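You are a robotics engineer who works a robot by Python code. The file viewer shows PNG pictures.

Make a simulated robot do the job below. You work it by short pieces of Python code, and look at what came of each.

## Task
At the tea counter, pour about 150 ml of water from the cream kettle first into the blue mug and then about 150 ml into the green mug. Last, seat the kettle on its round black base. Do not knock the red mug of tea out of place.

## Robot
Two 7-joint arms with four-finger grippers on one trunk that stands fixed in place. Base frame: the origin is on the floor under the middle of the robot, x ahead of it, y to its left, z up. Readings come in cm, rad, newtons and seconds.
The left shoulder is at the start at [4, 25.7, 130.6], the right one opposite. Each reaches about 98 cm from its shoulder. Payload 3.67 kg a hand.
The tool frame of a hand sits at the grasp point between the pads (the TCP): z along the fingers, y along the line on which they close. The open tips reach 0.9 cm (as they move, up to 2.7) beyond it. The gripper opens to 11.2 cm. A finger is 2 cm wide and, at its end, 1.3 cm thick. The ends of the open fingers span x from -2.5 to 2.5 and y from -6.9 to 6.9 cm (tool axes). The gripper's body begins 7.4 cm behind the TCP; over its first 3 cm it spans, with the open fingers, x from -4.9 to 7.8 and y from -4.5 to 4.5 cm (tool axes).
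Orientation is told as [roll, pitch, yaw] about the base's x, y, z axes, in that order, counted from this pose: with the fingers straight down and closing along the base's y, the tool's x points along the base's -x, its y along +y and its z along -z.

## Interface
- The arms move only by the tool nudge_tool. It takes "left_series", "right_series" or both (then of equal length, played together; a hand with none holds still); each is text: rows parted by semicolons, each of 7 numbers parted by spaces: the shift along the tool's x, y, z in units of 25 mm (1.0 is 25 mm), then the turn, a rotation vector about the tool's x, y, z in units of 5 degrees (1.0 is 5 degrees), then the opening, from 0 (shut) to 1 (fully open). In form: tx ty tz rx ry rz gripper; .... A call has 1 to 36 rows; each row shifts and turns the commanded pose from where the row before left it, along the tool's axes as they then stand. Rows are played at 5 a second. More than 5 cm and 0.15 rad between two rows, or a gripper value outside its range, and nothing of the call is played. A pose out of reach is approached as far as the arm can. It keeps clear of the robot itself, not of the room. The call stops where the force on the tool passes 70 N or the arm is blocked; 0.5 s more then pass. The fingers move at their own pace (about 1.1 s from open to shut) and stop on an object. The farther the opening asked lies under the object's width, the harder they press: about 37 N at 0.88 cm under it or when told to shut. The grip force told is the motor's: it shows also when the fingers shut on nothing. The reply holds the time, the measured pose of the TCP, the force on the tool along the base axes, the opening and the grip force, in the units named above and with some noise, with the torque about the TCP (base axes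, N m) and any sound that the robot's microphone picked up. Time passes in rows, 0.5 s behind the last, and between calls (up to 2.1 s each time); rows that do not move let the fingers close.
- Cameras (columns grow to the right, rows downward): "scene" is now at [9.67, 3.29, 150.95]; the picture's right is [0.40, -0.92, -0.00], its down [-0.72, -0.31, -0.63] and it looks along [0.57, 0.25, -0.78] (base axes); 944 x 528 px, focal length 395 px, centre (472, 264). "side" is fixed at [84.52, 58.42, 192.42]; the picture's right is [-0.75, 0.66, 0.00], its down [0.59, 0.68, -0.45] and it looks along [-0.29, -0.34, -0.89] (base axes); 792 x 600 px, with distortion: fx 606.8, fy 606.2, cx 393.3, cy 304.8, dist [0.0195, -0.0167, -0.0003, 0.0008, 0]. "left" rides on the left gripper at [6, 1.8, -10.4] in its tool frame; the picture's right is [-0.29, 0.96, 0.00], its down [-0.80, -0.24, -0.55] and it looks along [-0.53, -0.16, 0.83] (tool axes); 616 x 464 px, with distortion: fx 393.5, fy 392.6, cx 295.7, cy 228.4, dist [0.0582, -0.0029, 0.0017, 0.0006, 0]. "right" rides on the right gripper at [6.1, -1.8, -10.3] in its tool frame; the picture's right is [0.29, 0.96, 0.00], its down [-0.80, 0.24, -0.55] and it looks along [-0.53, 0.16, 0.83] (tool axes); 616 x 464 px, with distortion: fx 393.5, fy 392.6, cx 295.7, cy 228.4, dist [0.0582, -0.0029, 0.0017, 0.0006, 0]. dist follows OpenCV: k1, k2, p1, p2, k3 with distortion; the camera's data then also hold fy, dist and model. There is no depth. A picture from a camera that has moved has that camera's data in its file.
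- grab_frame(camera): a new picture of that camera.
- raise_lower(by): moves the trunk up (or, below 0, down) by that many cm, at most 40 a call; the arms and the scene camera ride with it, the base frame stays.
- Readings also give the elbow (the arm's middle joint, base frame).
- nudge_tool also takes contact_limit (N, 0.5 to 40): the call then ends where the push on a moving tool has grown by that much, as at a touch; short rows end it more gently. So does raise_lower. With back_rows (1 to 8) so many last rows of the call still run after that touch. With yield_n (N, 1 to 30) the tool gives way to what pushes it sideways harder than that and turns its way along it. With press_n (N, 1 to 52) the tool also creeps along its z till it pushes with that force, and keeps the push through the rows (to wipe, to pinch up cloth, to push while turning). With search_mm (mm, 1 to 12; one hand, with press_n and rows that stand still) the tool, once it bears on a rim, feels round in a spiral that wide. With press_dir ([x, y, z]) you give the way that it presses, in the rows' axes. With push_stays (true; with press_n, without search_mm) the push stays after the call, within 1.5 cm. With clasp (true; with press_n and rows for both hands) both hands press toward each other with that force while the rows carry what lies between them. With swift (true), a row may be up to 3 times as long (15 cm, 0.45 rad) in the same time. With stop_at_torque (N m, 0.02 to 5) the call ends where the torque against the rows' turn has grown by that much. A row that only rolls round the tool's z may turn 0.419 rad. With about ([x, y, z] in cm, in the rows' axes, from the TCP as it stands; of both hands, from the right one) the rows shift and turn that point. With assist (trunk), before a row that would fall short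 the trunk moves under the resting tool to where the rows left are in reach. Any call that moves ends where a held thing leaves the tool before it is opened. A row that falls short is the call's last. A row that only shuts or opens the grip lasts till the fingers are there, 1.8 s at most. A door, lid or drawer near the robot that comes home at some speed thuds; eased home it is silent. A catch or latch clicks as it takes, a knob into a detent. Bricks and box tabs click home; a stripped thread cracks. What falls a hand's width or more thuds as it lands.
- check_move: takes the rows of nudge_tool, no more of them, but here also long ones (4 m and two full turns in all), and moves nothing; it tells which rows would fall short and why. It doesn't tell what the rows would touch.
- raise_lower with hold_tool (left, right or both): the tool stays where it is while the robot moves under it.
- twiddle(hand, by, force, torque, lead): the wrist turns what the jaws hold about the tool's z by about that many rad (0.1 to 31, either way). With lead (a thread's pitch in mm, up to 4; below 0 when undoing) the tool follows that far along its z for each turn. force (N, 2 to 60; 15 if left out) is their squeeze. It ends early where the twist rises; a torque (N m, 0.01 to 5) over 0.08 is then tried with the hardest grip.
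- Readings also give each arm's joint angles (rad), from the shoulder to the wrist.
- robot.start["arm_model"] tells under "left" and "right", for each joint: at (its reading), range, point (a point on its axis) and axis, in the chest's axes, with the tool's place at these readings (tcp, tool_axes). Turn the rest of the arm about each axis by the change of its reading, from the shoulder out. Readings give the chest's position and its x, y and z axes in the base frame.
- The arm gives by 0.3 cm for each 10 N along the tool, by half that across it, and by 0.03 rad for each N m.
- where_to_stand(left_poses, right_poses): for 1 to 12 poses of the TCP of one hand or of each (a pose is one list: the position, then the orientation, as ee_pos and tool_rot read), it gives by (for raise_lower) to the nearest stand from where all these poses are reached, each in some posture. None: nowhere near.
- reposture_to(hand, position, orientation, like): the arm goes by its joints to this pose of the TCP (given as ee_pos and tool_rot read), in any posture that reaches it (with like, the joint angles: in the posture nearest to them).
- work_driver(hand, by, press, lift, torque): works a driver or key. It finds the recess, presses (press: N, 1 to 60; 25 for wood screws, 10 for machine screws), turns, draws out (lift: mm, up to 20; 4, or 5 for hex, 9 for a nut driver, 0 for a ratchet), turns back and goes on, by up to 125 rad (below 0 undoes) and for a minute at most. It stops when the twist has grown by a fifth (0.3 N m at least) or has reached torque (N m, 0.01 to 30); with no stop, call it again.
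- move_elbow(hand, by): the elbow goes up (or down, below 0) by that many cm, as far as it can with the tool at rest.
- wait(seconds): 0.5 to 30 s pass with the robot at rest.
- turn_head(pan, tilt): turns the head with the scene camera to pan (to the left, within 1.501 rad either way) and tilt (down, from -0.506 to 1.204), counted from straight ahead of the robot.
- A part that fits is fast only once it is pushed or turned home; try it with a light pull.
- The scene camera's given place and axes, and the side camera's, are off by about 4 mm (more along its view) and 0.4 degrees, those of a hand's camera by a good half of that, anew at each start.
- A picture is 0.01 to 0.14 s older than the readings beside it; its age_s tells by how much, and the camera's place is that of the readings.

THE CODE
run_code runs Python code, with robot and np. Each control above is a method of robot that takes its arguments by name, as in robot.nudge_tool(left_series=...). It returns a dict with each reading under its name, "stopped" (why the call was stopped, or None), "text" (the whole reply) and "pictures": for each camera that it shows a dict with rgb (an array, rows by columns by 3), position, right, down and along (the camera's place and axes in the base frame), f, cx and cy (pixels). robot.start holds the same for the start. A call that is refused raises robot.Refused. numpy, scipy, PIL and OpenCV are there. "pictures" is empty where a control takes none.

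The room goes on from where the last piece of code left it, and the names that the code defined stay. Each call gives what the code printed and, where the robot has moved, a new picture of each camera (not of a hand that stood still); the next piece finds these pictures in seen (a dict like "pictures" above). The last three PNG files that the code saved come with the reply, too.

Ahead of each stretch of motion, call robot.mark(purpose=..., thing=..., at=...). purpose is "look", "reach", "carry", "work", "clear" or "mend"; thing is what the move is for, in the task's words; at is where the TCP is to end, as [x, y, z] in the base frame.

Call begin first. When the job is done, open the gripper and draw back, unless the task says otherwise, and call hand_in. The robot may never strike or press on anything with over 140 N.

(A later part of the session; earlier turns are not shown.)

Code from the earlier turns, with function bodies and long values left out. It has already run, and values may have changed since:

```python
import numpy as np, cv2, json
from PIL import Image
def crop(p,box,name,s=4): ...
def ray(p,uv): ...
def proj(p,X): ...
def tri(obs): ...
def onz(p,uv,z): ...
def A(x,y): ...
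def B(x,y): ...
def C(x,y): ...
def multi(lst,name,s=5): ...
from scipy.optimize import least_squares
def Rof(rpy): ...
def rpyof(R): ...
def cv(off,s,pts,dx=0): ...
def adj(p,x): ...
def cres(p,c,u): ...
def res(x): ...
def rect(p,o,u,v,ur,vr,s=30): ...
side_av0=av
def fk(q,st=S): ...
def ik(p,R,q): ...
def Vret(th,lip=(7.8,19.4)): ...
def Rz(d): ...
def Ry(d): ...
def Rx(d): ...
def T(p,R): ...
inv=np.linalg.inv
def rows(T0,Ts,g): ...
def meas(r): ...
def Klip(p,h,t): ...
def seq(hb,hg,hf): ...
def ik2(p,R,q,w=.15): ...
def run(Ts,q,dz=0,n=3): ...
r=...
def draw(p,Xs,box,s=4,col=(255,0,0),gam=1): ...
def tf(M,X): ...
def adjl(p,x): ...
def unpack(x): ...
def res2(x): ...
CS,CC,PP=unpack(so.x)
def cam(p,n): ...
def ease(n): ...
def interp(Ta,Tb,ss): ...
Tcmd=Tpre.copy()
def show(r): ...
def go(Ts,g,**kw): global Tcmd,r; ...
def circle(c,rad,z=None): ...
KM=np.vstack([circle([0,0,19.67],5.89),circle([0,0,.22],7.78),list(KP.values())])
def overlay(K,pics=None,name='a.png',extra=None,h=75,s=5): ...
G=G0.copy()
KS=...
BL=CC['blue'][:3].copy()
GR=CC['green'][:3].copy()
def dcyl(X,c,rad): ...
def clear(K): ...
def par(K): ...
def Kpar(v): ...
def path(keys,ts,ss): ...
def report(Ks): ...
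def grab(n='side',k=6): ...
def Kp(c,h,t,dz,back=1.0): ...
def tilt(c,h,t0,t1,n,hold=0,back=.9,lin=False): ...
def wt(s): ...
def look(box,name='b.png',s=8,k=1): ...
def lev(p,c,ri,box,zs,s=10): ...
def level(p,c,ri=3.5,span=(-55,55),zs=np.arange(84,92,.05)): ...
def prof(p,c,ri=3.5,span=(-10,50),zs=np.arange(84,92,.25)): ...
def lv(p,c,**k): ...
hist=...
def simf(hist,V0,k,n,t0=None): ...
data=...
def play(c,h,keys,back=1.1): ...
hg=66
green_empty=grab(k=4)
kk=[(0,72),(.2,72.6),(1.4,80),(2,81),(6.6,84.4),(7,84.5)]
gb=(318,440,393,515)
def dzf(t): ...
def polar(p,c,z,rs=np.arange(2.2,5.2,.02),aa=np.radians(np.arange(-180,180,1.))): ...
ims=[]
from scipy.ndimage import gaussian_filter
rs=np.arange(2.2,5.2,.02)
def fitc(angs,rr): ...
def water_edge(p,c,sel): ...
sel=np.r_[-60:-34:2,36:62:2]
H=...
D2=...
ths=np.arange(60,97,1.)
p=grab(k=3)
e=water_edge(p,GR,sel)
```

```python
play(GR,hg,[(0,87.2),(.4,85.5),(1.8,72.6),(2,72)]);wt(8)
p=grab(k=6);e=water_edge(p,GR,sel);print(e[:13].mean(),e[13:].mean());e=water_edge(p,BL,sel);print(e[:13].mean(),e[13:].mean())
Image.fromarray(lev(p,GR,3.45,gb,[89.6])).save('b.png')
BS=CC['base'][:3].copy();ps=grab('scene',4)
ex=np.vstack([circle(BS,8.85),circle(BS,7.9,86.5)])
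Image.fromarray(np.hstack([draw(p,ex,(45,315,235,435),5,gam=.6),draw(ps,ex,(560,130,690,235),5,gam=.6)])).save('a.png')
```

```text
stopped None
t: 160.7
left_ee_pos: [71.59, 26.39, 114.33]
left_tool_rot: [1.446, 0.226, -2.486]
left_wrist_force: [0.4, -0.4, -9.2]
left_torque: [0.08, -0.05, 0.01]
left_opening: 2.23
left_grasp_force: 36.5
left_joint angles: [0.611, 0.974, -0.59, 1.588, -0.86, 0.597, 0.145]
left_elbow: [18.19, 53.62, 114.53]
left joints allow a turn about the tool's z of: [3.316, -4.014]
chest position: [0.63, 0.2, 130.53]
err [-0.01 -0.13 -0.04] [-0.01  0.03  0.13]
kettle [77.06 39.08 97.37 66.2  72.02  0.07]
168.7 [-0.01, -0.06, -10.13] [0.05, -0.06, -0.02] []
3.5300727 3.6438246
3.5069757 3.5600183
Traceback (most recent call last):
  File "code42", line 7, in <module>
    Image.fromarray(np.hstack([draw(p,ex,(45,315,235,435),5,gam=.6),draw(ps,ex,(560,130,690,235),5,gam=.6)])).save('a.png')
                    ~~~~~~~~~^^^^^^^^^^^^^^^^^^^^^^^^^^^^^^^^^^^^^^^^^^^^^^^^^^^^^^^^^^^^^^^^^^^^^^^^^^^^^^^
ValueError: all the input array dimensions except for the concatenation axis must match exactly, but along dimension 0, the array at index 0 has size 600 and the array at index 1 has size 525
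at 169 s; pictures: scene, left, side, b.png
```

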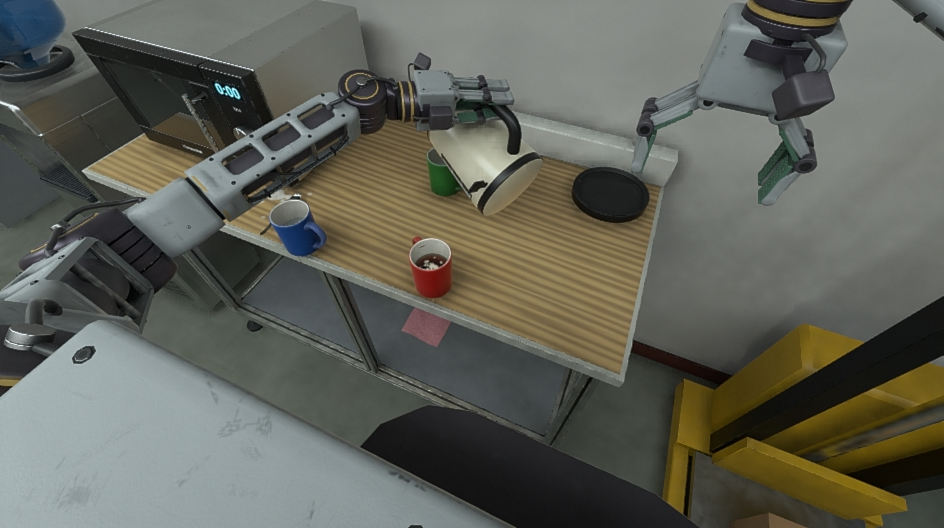

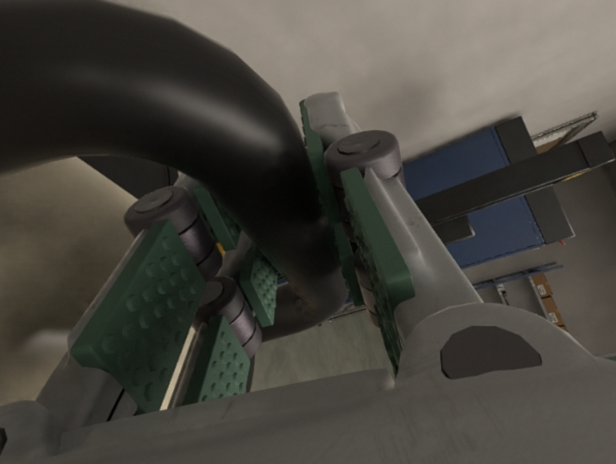

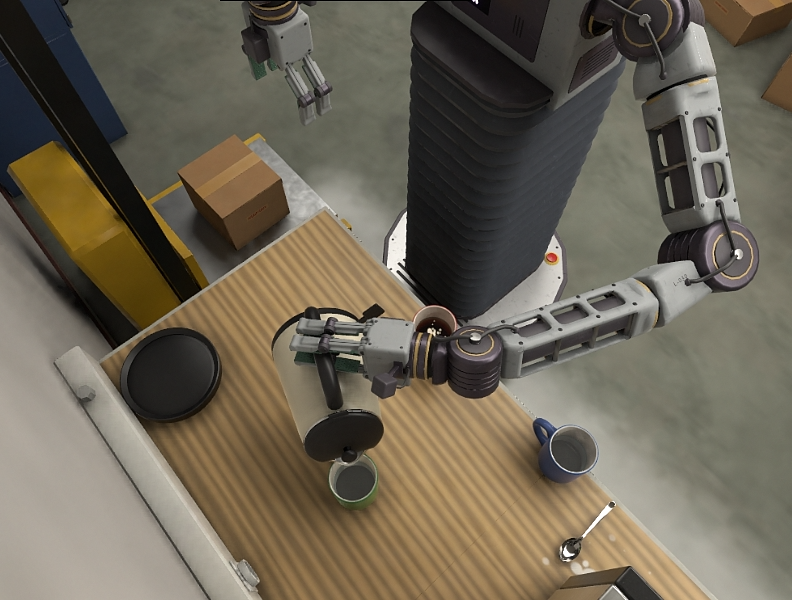

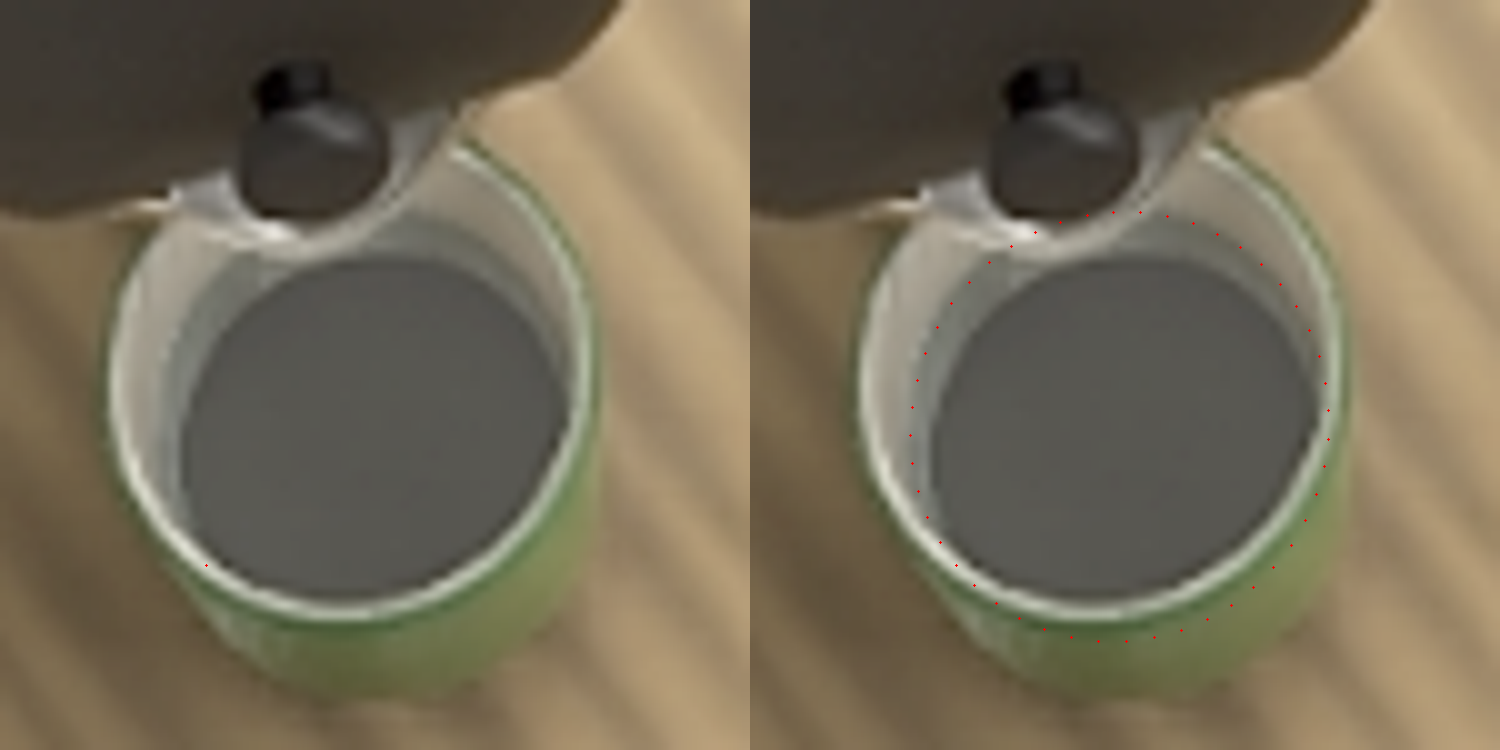

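```python
Image.fromarray(np.hstack([draw(p,ex,(45,315,235,435),5,gam=.6),draw(ps,ex,(560,120,690,240),5,gam=.6)])).save('a.png')
Image.fromarray(draw(CS['right'],ex,(150,235,350,390),5,gam=.6)).save('b.png')
print('ledge top front corner',tri([(CS['side'],(78,346)),(CS['right'],(180,349)),(CS['scene'],(676,161))]))
print('ledge top back corner',tri([(CS['side'],(54,359)),(CS['right'],(164,366)),(CS['scene'],(678,151))]))
hf=29
k0=par(Tcmd@inv(G));k1=par(T([BS[0]-.6,BS[1],89.3],Rz(hf)))
keys=[k0,[77.5,37.8,104,65,56,0],[83,28.5,110,56,30,0],[91.5,14.5,111,40,7,0],k1]
Ks=path(keys,[0,.2,.47,.75,1],ease(32));report(Ks);print([tf(K,KS)[:,0].max().round(1) for K in Ks])
print(robot.check_move(left_series=rows(Tcmd,[K@G for K in Ks+[T([BS[0],BS[1],86],Rz(hf))]],0))['text'])
```

```text
ledge top front corner (array([99.94, -9.77, 92.5 ]), [[-0.5, -0.7], [-1.2, 2.5], [-1.7, 1.6]])
ledge top back corner (array([104.53, -10.67,  92.4 ]), [[-2.5, -1.3], [5.6, 1.6], [2.0, 2.2]])
[77.1 39.2 97.5 66.  71.8  0. ] [ 71.6  26.5 114.4] [ 9.6 27.2  2.9  6.6] 0.1 0.2
[77.1 39.2 97.8 66.  71.2  0. ] [ 71.5  26.3 114.6] [ 9.6 27.3  3.2  6.7] 0.2 0.6
[77.1 39.2 98.3 66.  70.2 -0. ] [ 71.4  26.  114.8] [ 9.6 27.5  3.5  6.9] 0.4 1.0
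[77.1 39.1 99.  65.9 68.8  0. ] [ 71.2  25.6 115.2] [ 9.7 27.7  3.9  7.1] 0.5 1.4
[77.2 39.  99.8 65.9 67.1  0. ] [ 71.   25.1 115.5] [ 9.8 28.1  4.4  7.3] 0.7 1.7
[ 77.2  38.8 100.7  65.8  65.    0. ] [ 70.8  24.4 115.8] [ 9.9 28.5  5.   7.6] 0.8 2.1
[ 77.3  38.6 101.7  65.6  62.5   0. ] [ 70.6  23.6 116.2] [10.1 28.9  5.5  7.8] 0.9 2.4
[ 77.4  38.3 102.8  65.3  59.7  -0. ] [ 70.3  22.7 116.4] [10.2 29.4  6.   8.1] 1.0 2.8
[ 77.5  37.9 103.8  65.1  56.6  -0. ] [ 70.1  21.7 116.5] [10.4 29.9  6.5  8.2] 1.0 3.1
[ 77.7  37.3 104.9  64.6  53.1   0. ] [ 69.9  20.5 116.4] [10.6 30.6  7.   8.3] 1.2 3.5
[ 78.3  36.3 106.   63.7  49.2  -0. ] [ 69.8  18.9 116.3] [11.2 31.6  7.5  8.4] 1.6 4.0
[ 79.1  34.8 107.2  62.3  44.9   0. ] [ 69.9  17.1 116. ] [12.1 32.9  8.2  8.5] 1.9 4.5
[ 80.2  33.1 108.3  60.6  40.4   0. ] [ 70.2  15.  115.5] [13.  34.3  8.9  8.6] 2.1 4.8
[ 81.4  31.2 109.2  58.7  35.9   0. ] [ 70.5  13.  114.8] [13.6 35.8  9.6  8.6] 2.2 4.9
[ 82.6  29.2 109.9  56.7  31.5   0. ] [ 70.9  11.1 113.8] [14.2 37.2 10.3  8.3] 2.2 4.8
[ 83.8  27.2 110.2  54.6  27.3  -0. ] [ 71.3   9.4 112.5] [14.9 38.2 10.9  7.9] 2.2 4.7
[ 85.2  24.9 110.4  52.1  22.8  -0. ] [ 71.8   7.6 111. ] [15.9 39.3 11.9  7.6] 2.4 5.1
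[ 86.7  22.4 110.6  49.3  18.4   0. ] [ 72.5   5.7 109.6] [17.4 40.7 13.1  7.2] 2.4 5.2
[ 88.2  19.9 110.8  46.4  14.3  -0. ] [ 73.3   4.1 108.2] [19.1 42.1 14.5  7. ] 2.3 5.0
[ 89.6  17.5 110.9  43.7  10.8   0. ] [ 74.1   2.6 107. ] [20.9 43.7 16.   6.8] 2.1 4.5
[ 90.9  15.5 111.   41.2   8.1  -0. ] [ 74.9   1.4 106. ] [22.6 45.1 17.5  6.8] 1.8 3.7
[ 92.   13.8 111.   39.1   6.3  -0. ] [ 75.6   0.4 105.3] [24.1 46.4 18.8  6.7] 1.4 2.8
[ 92.9  12.3 110.9  37.2   4.7   0. ] [ 76.3  -0.5 104.6] [25.4 47.6 20.1  6.5] 1.3 2.4
[ 93.8  10.9 110.6  35.5   3.3   0. ] [ 76.9  -1.3 103.9] [26.7 48.7 20.7  6.2] 1.2 2.2
[ 94.5   9.8 110.3  34.    2.2   0. ] [ 77.4  -1.9 103.2] [27.8 49.7 21.3  5.9] 1.1 1.9
[ 95.2   8.8 110.   32.7   1.4  -0. ] [ 77.9  -2.5 102.6] [28.8 50.6 21.8  5.6] 1.0 1.6
[ 95.7   7.9 109.7  31.6   0.8   0. ] [ 78.3  -2.9 102. ] [29.6 51.3 22.3  5.2] 0.8 1.3
[ 96.2   7.3 109.4  30.7   0.4   0. ] [ 78.6  -3.3 101.6] [30.3 51.9 22.7  4.9] 0.7 1.0
[ 96.5   6.7 109.1  30.    0.2  -0. ] [ 78.9  -3.6 101.3] [30.8 52.4 23.   4.7] 0.5 0.8
[ 96.8   6.4 108.9  29.4   0.    0. ] [ 79.   -3.8 101. ] [31.2 52.7 23.3  4.5] 0.3 0.5
[ 96.9   6.2 108.8  29.1   0.    0. ] [ 79.1  -3.9 100.9] [31.4 52.9 23.4  4.3] 0.2 0.3
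[ 97.    6.1 108.7  29.    0.    0. ] [ 79.2  -3.9 100.8] [31.4 53.  23.5  4.3] 0.1 0.1
[np.float64(81.6), np.float64(81.6), np.float64(81.6), np.float64(81.5), np.float64(81.5), np.float64(81.4), np.float64(81.3), np.float64(81.3), np.float64(81.2), np.float64(81.3), np.float64(81.6), np.float64(82.2), np.float64(82.9), np.float64(83.7), np.float64(84.6), np.float64(85.5), np.float64(86.5), np.float64(87.6), np.float64(88.7), np.float64(89.9), np.float64(90.9), np.float64(92.0), np.float64(93.2), np.float64(94.2), np.float64(95.1), np.float64(95.9), np.float64(96.6), np.float64(97.0), np.float64(97.4), np.float64(97.6), np.float64(97.8), np.float64(97.8)]
every row is in reach
at 169 s; pictures: scene, side, a.png, b.png
```

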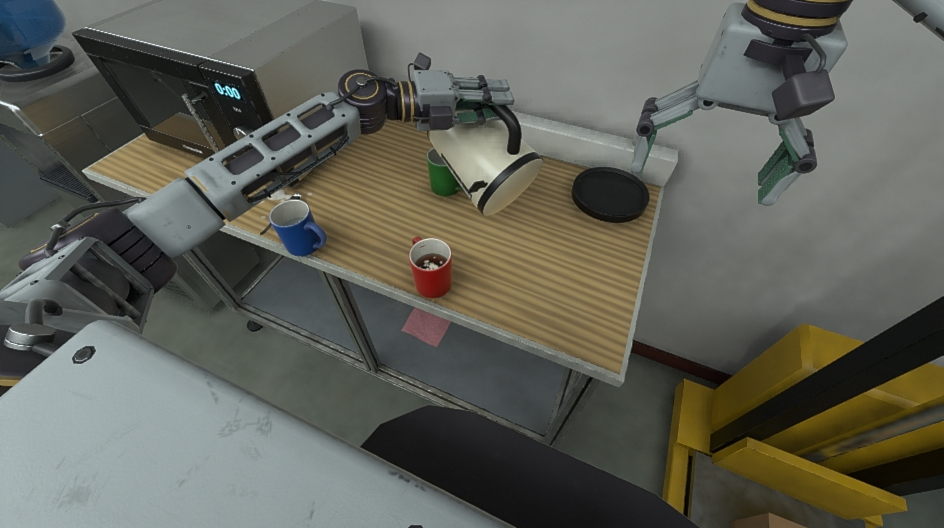

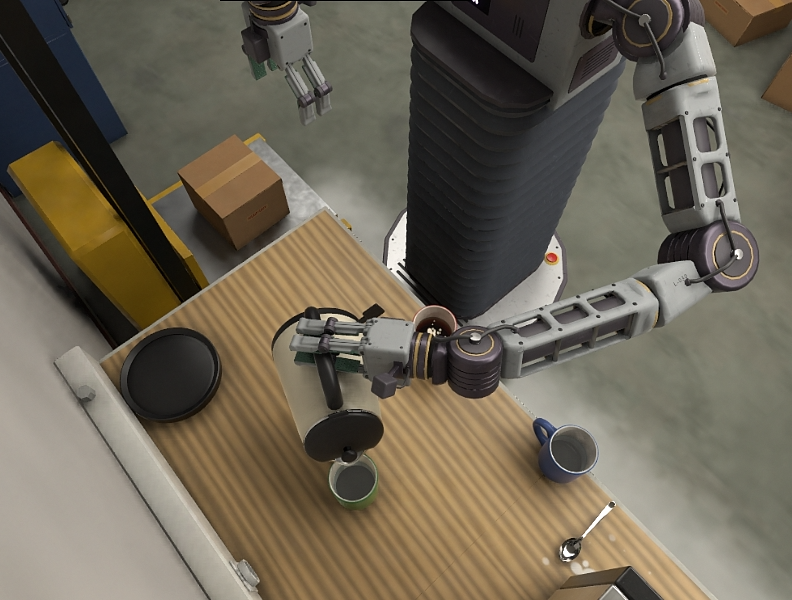

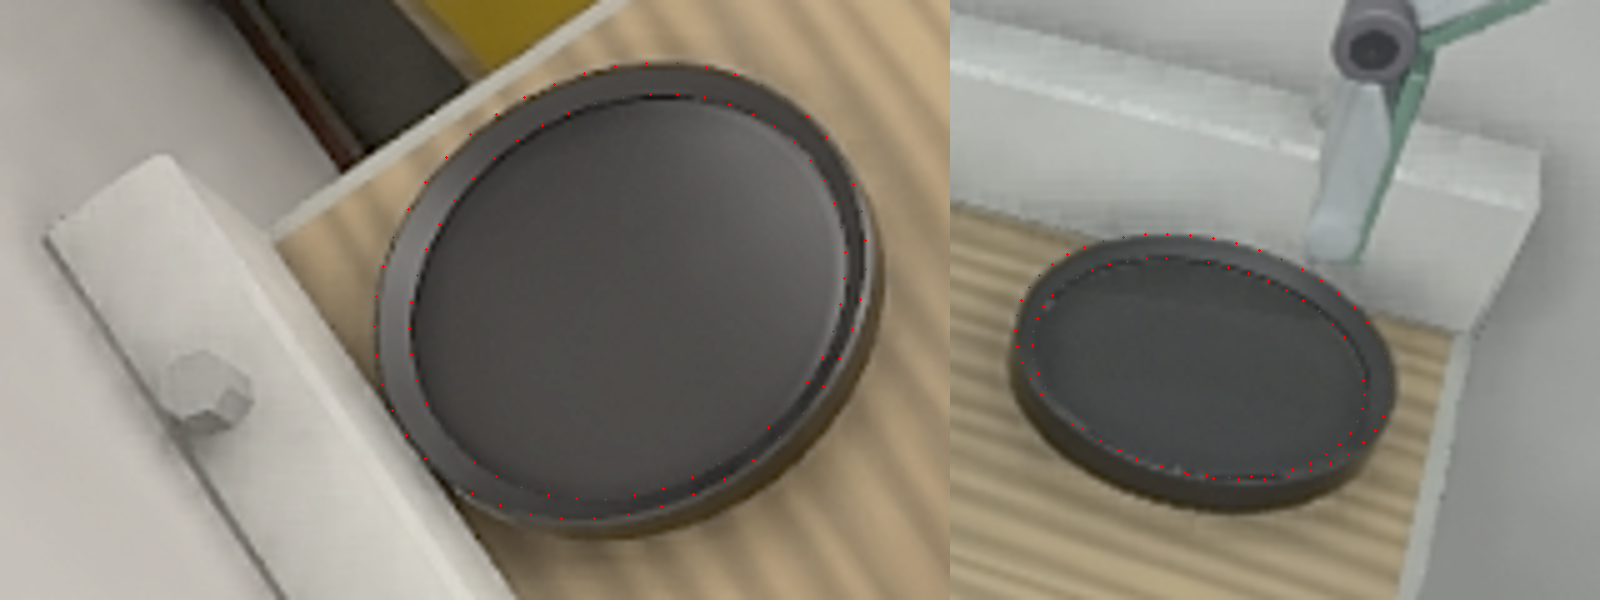

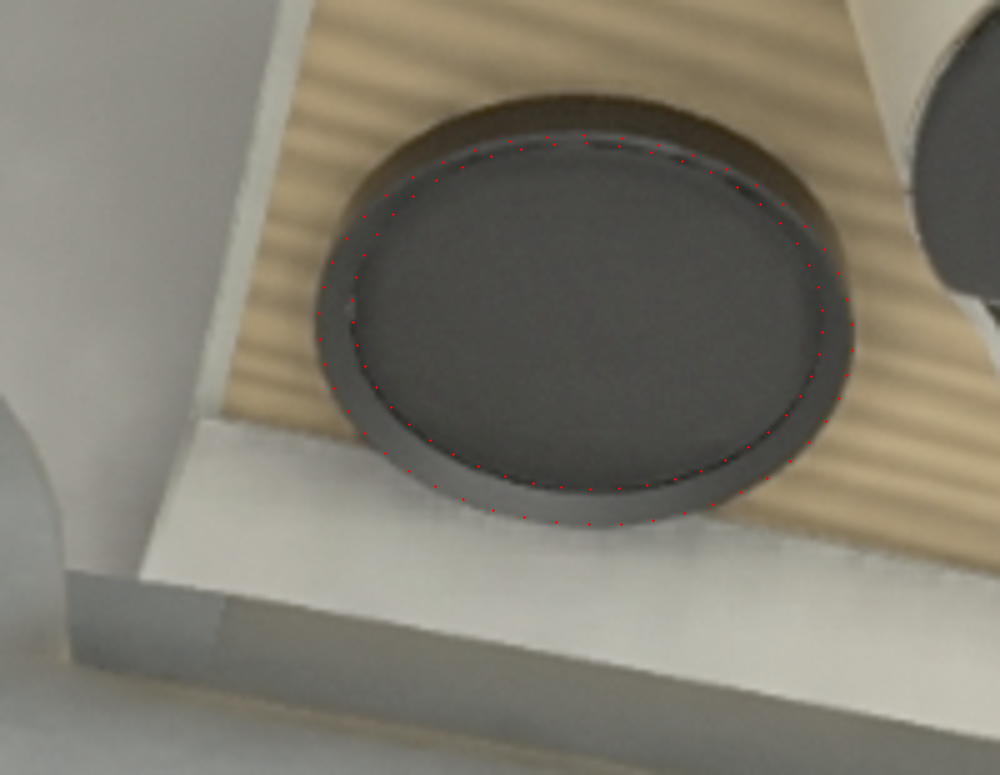

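```python
keys[-1]=par(T([BS[0]-.3,BS[1],89.2],Rz(hf)))
Ks=path(keys,[0,.2,.47,.75,1],ease(32))
robot.mark(purpose='carry',thing='cream kettle onto its round black base',at=(T([BS[0],BS[1],86.4],Rz(hf))@G)[:3,3].tolist())
go([K@G for K in Ks],0);Know=meas(r)@inv(G);print(Know[:3,3],par(Know))
pics={n:robot.grab_frame(camera=n)['pictures'][n] for n in('scene','side','right')}
overlay(Know,pics,extra=circle(BS,8.85),h=80,s=5)
pr_=cam(pics['right'],'right');Image.fromarray(draw(pr_,np.vstack([tf(Know,KM),circle(BS,8.85)]),(180,230,360,400),5,gam=.7)).save('b.png')
```

```text
stopped None
t: 176.2
left_ee_pos: [79.6, -3.99, 100.78]
left_tool_rot: [0.116, 1.087, 2.181]
left_wrist_force: [-0.5, 0.6, -9.4]
left_torque: [-0.58, 0.91, -0.01]
left_opening: 2.23
left_grasp_force: 36.7
left_joint angles: [1.033, 0.274, -1.044, 0.969, -1.403, 0.681, -0.871]
left_elbow: [34.44, 32.52, 114.1]
left joints allow a turn about the tool's z of: [2.094, -4.014]
chest position: [0.9, 0.01, 130.45]
err [ 0.12 -0.07  0.04] [-0.13 -0.22 -0.07]
[90.45776849  2.10318343 89.26802454] [ 97.35819097   6.00173264 108.73597898  28.93407235  -0.13086806  -0.21644667]
at 176 s; pictures: scene, left, side, a.png, b.png
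```

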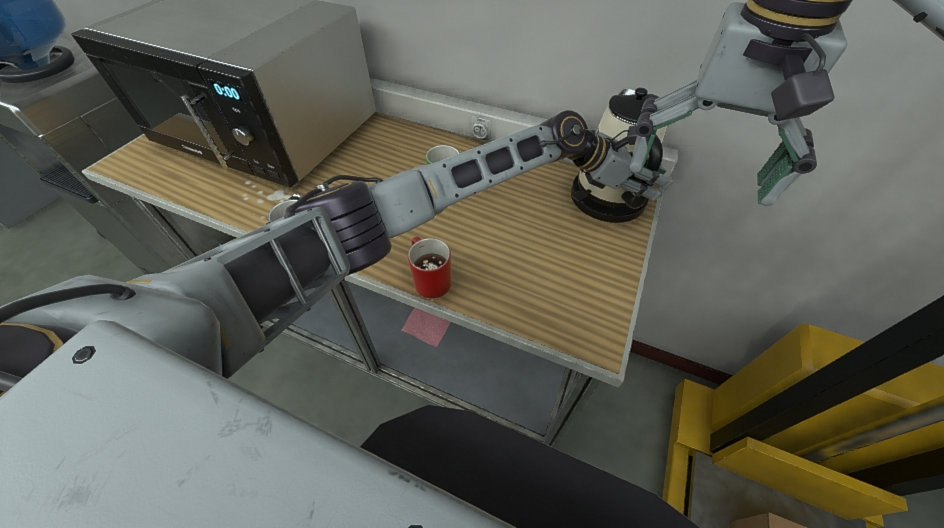

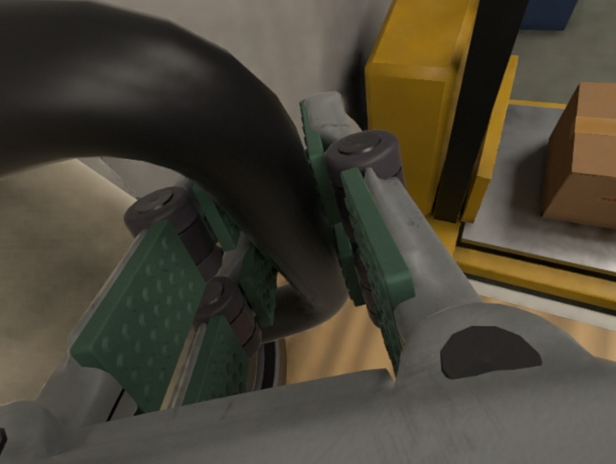

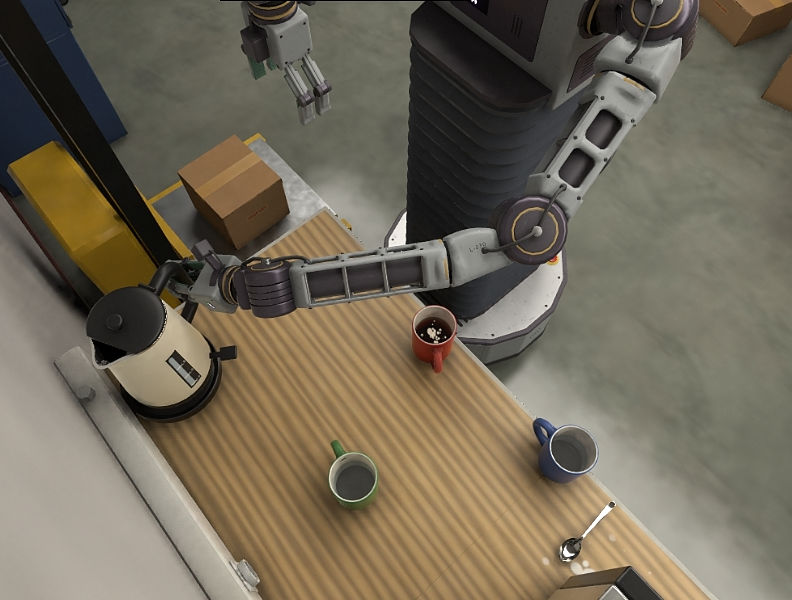

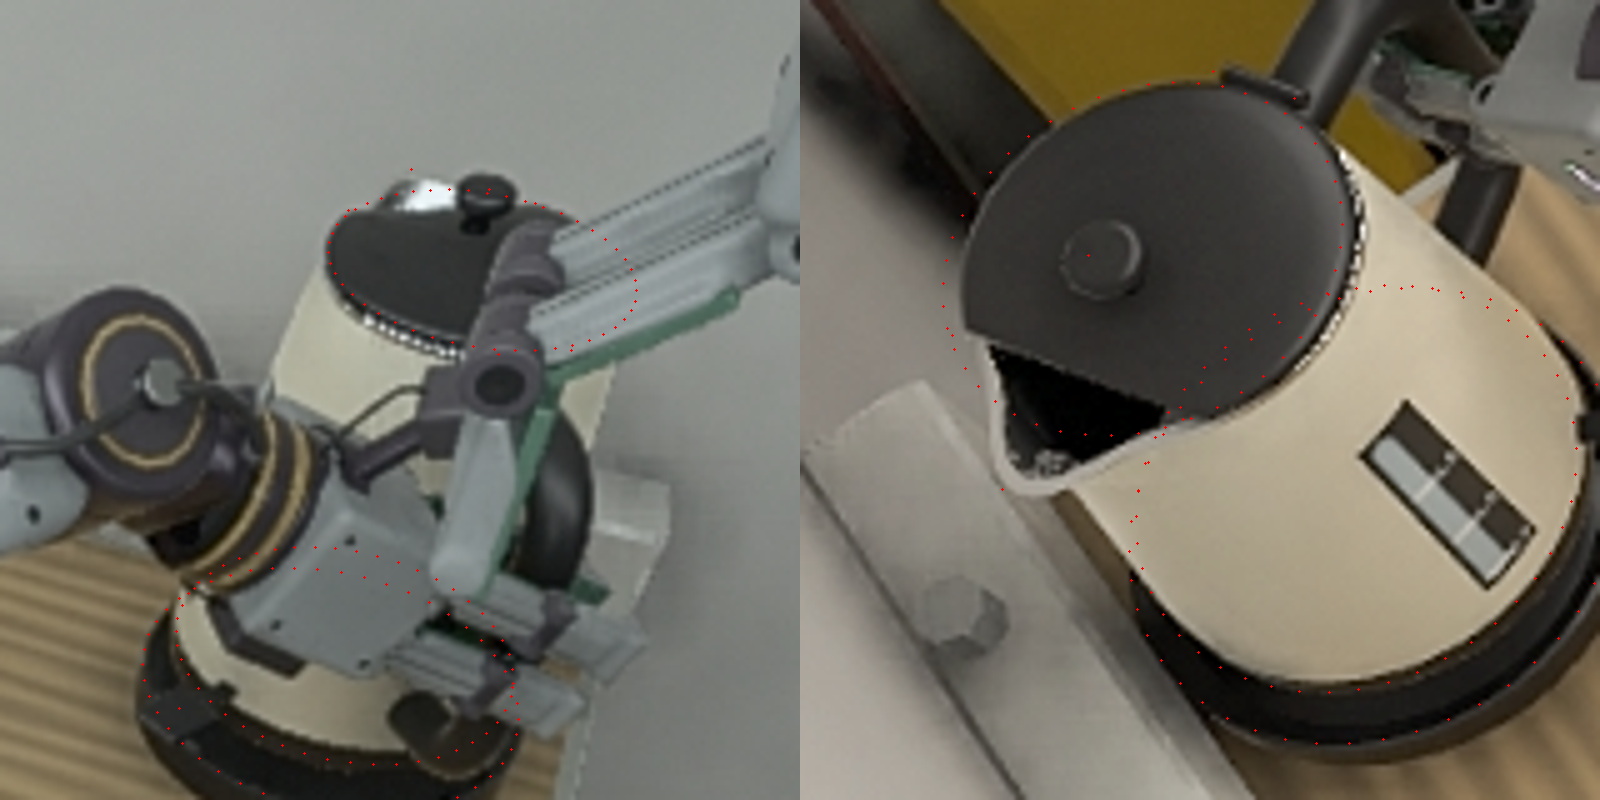

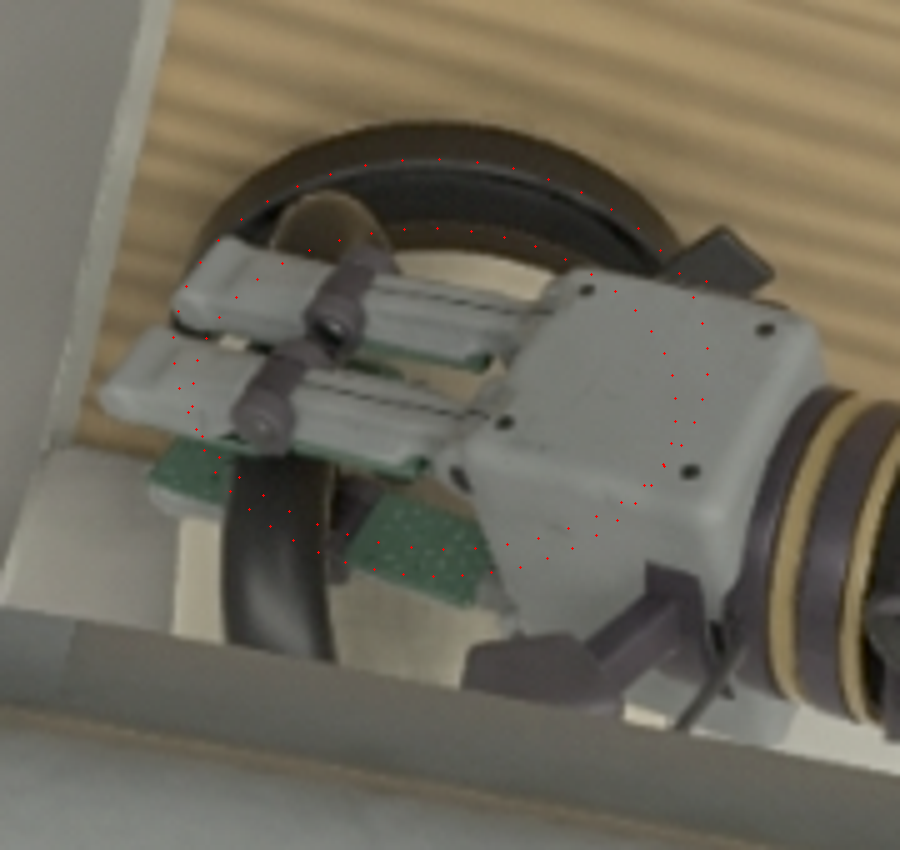

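```python
Ks=[T([x_,y_,z_],Rz(hf)) for x_,y_,z_ in[(90.4,2.23,88.9),(90.55,2.26,88.5),(90.68,2.28,88.1)]+[(90.7,2.28,zz) for zz in(87.7,87.35,87.05,86.8,86.6,86.45,86.3,86.15,86.0)]]
go([K@G for K in Ks],0,contact_limit=8);Know=meas(r)@inv(G);print(Know[:3,3],par(Know))
pics={n:robot.grab_frame(camera=n)['pictures'][n] for n in('scene','side','right')}
Kid=T([BS[0],BS[1],86.4],Rz(hf))
overlay(Kid,pics,extra=circle(BS,8.85),h=80,s=5)
```

```text
stopped stopped in row 12 (left hand): the force on the tool changed by as much as was asked; the commanded pose now lies on the row's line, as far along as the tool got
t: 179.2
left_ee_pos: [79.78, -3.79, 98.04]
left_tool_rot: [0.102, 1.084, 2.174]
left_wrist_force: [0.2, 0.7, -6.5]
left_torque: [-0.51, 0.62, -0.01]
left_opening: 2.23
left_grasp_force: 36.6
left_joint angles: [1.012, 0.239, -1.028, 0.899, -1.382, 0.672, -0.951]
left_elbow: [34.35, 31.36, 113.39]
left joints allow a turn about the tool's z of: [1.92, -4.887]
chest position: [0.85, 0.01, 130.45]
stopped in row 12 (left hand): the force on the tool changed by as much as was asked; the commanded pose now lies on the row's line, as far along as the tool got
err [-0.11  0.06  0.5 ] [ 0.23 -0.43  0.24]
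[90.64654668  2.43265689 86.60582734] [ 97.45496871   6.2474872  106.12269762  29.24140805  -0.48621487  -0.00841002]
at 179 s; pictures: scene, left, side, a.png
```

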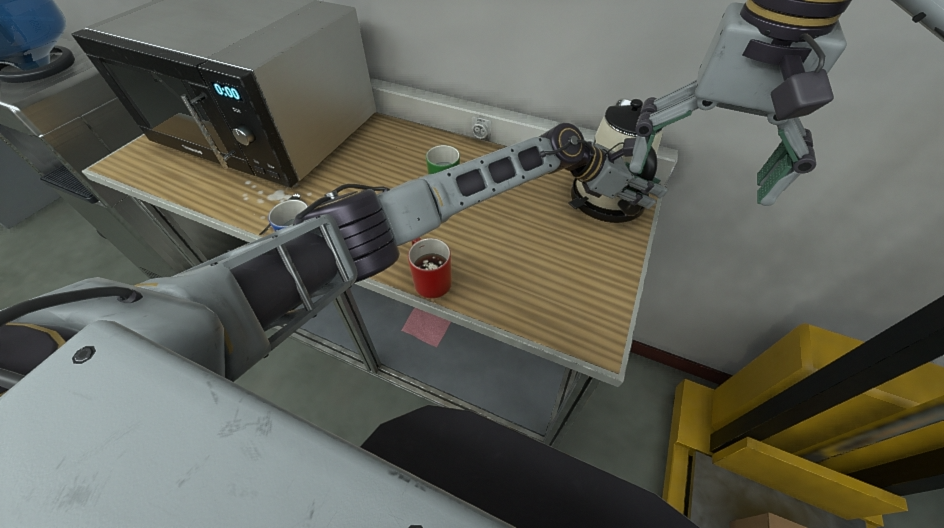

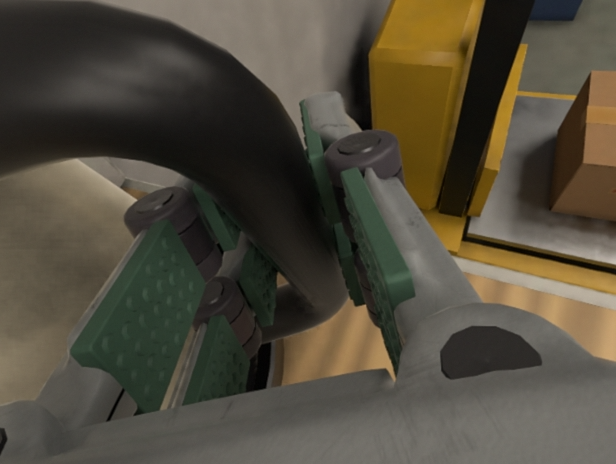

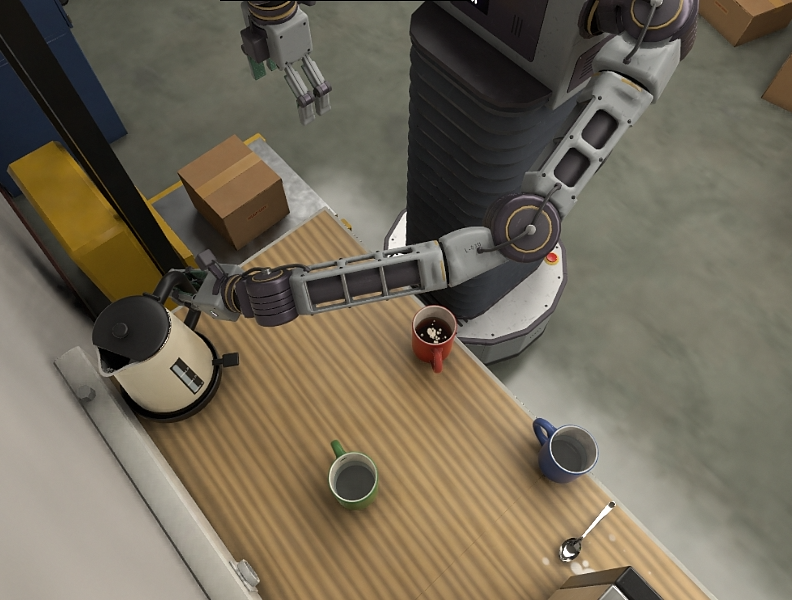

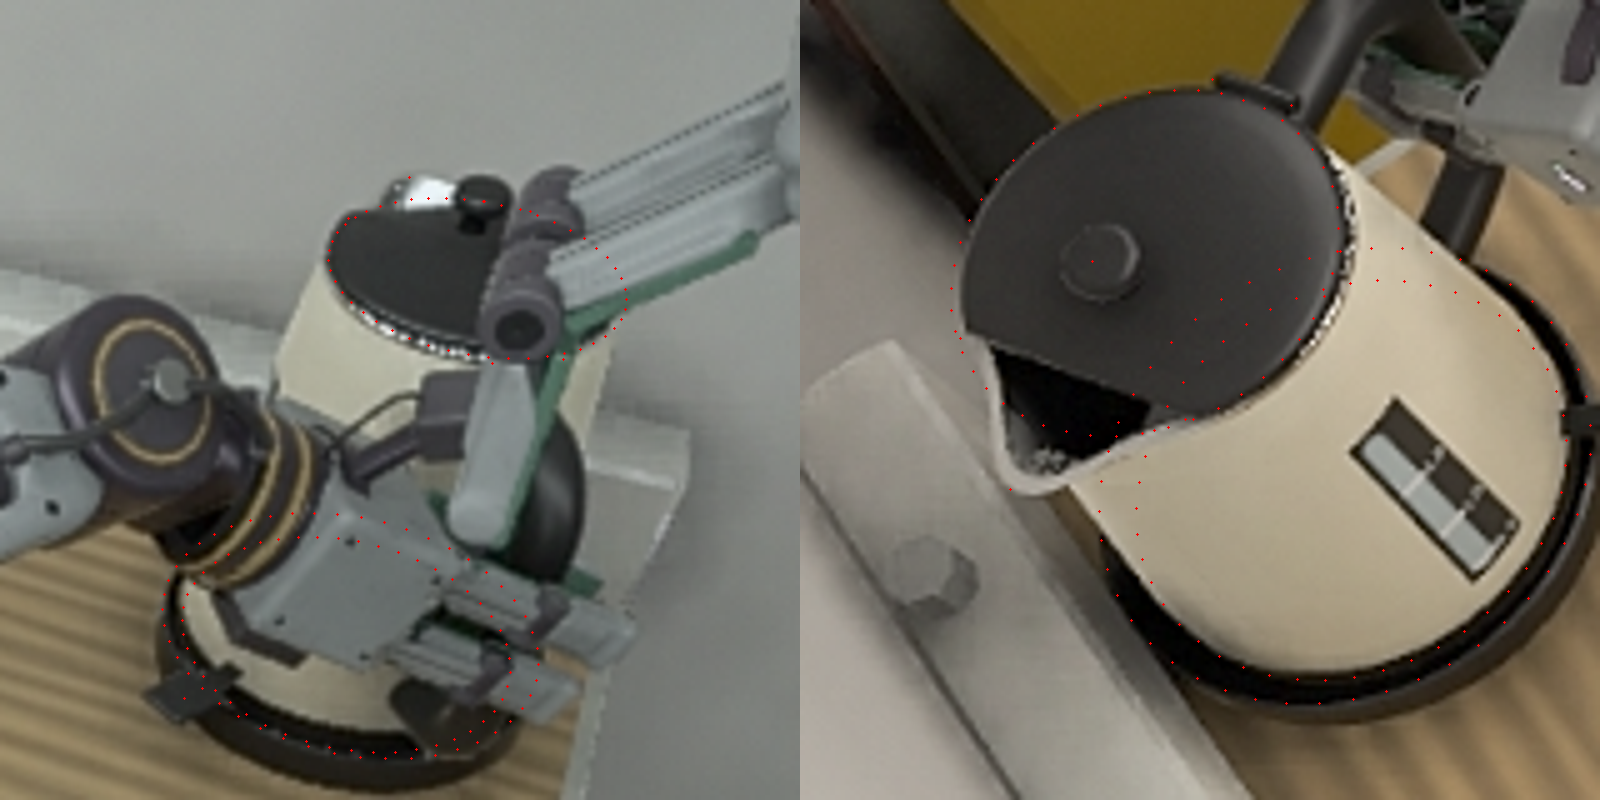

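```python
Tcmd=meas(r);Tn=T([0,0,-.15],np.eye(3))@Tcmd
Tend=T([-3,0,5],np.eye(3))@Tn@T([0,0,-20],np.eye(3))
robot.mark(purpose='clear',thing='cream kettle',at=Tend[:3,3].tolist())
go([Tn]*5,[0,.17,.25,.34,.42]);
pics={n:robot.grab_frame(camera=n)['pictures'][n] for n in('scene','side')}
overlay(Kid,pics,extra=circle(BS,8.85),h=80,s=5)
```

```text
stopped None
t: 180.6
left_ee_pos: [79.89, -3.92, 97.93]
left_tool_rot: [0.121, 1.08, 2.189]
left_wrist_force: [-0.1, -0.3, -0.5]
left_mean force: [0.07, 0.1, -0.54]
left_torque: [0.0, -0.03, 0.0]
left_opening: 4.7
left_grasp_force: 0.1
left_joint angles: [1.014, 0.23, -1.025, 0.878, -1.374, 0.681, -0.96]
left_elbow: [34.73, 30.96, 113.4]
left joints allow a turn about the tool's z of: [1.92, -4.887]
chest position: [0.62, -0.02, 130.42]
err [ 0.11 -0.13  0.04] [-0.11  0.55 -0.1 ]
at 181 s; pictures: scene, left, side, a.png
```

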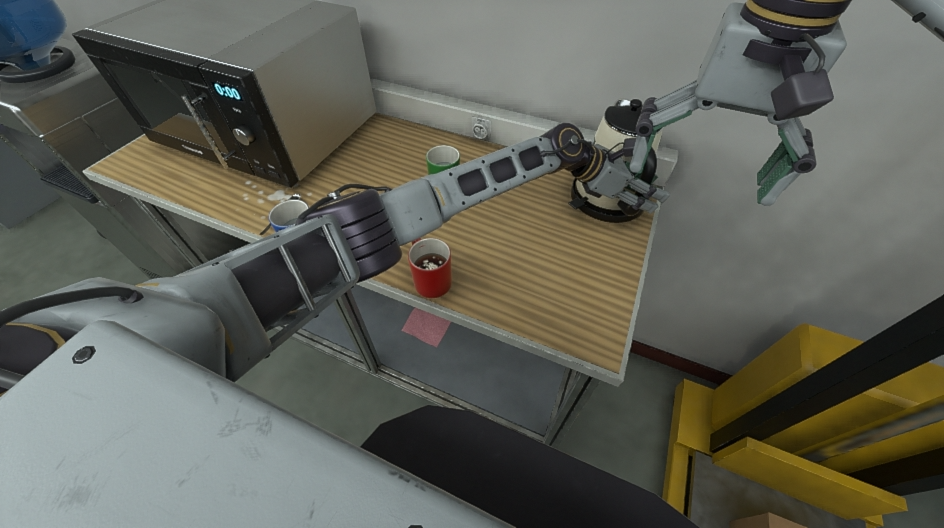

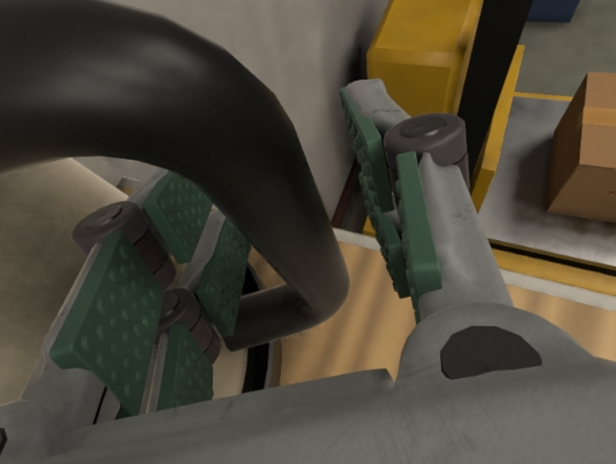

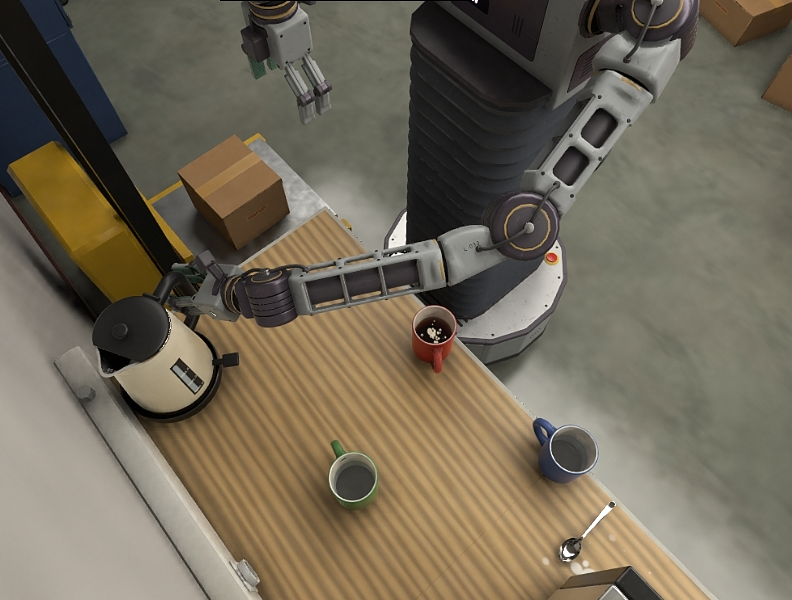

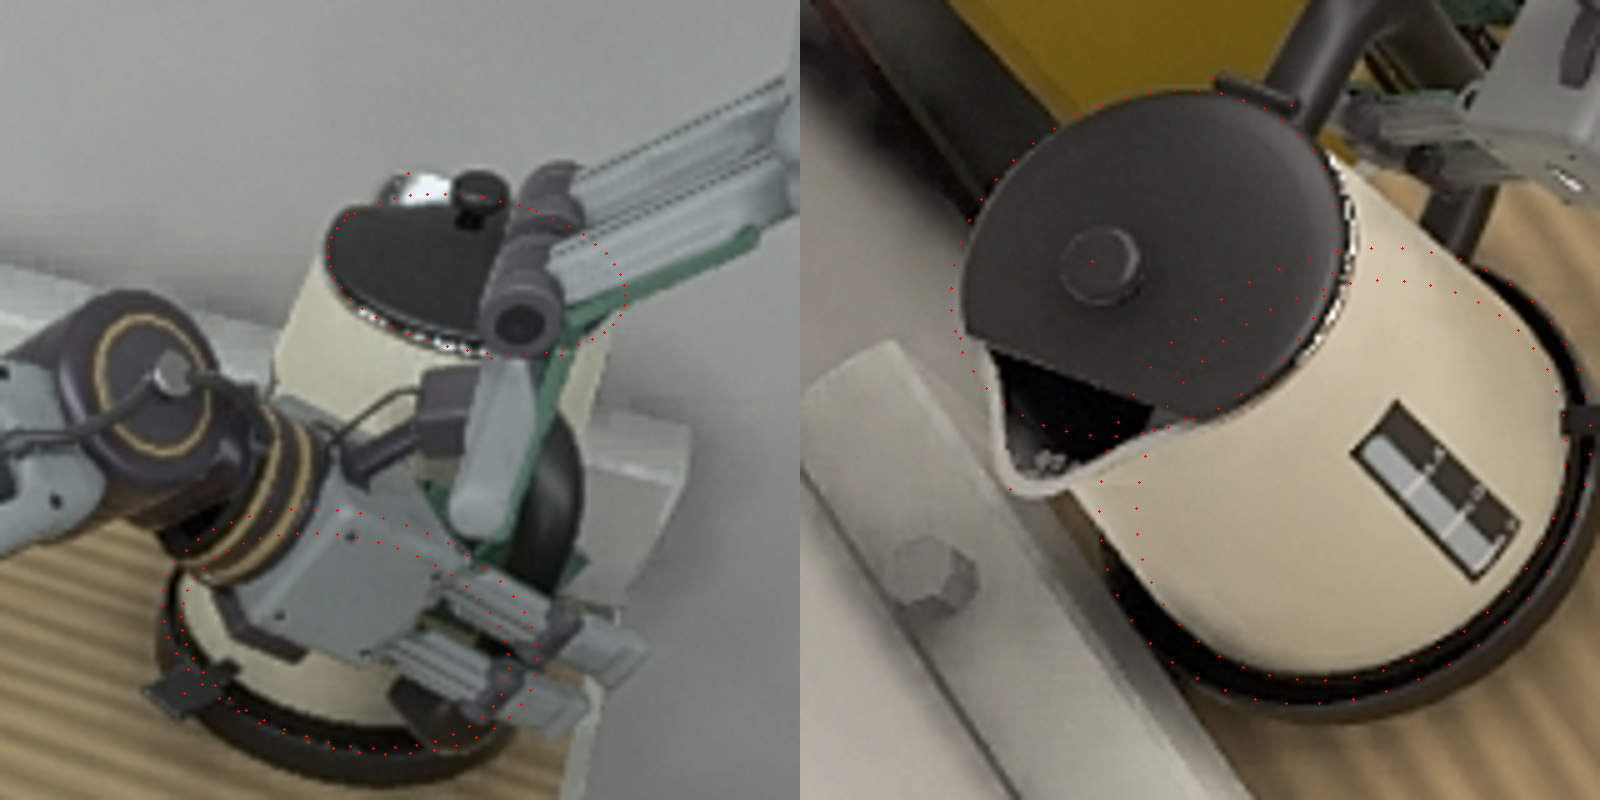

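```python
Ts=[];gs=[]
for s in ease(15):
    d=20*s;u=max(0,(d-7)/13)**2
    Ts.append(T(np.array([-3,0,5])*u,np.eye(3))@Tcmd@T([0,0,-d],np.eye(3)));gs.append(.42 if d<12 else 1)
go(Ts,gs);
pics={n:robot.grab_frame(camera=n)['pictures'][n] for n in('scene','side','right','left')}
overlay(Kid,pics,extra=circle(BS,8.85),h=90,s=4)
Image.fromarray(draw(cam(pics['right'],'right'),np.vstack([tf(Kid,KM),circle(BS,8.85)]),(180,230,360,400),5,gam=.6)).save('b.png')
Image.fromarray(np.hstack([side_av0['rgb'][280:590,290:640],pics['side']['rgb'][280:590,290:640]])).resize((1400,620),Image.BICUBIC).save('c.png')
```

```text
stopped None
t: 184.6
left_ee_pos: [68.95, 11.9, 112.39]
left_tool_rot: [0.117, 1.081, 2.189]
left_wrist_force: [0.7, -0.2, -0.3]
left_torque: [0.0, -0.01, -0.01]
left_opening: 11.15
left_grasp_force: 0.0
left_joint angles: [0.972, 0.859, -0.955, 1.651, -1.37, 0.773, -0.59]
left_elbow: [25.68, 50.41, 117.97]
left joints allow a turn about the tool's z of: [2.269, -4.887]
chest position: [0.64, 0.04, 130.5]
err [0.47 0.05 0.19] [-0.09  0.43  0.1 ]
at 185 s; pictures: scene, left, side, a.png, b.png, c.png
```

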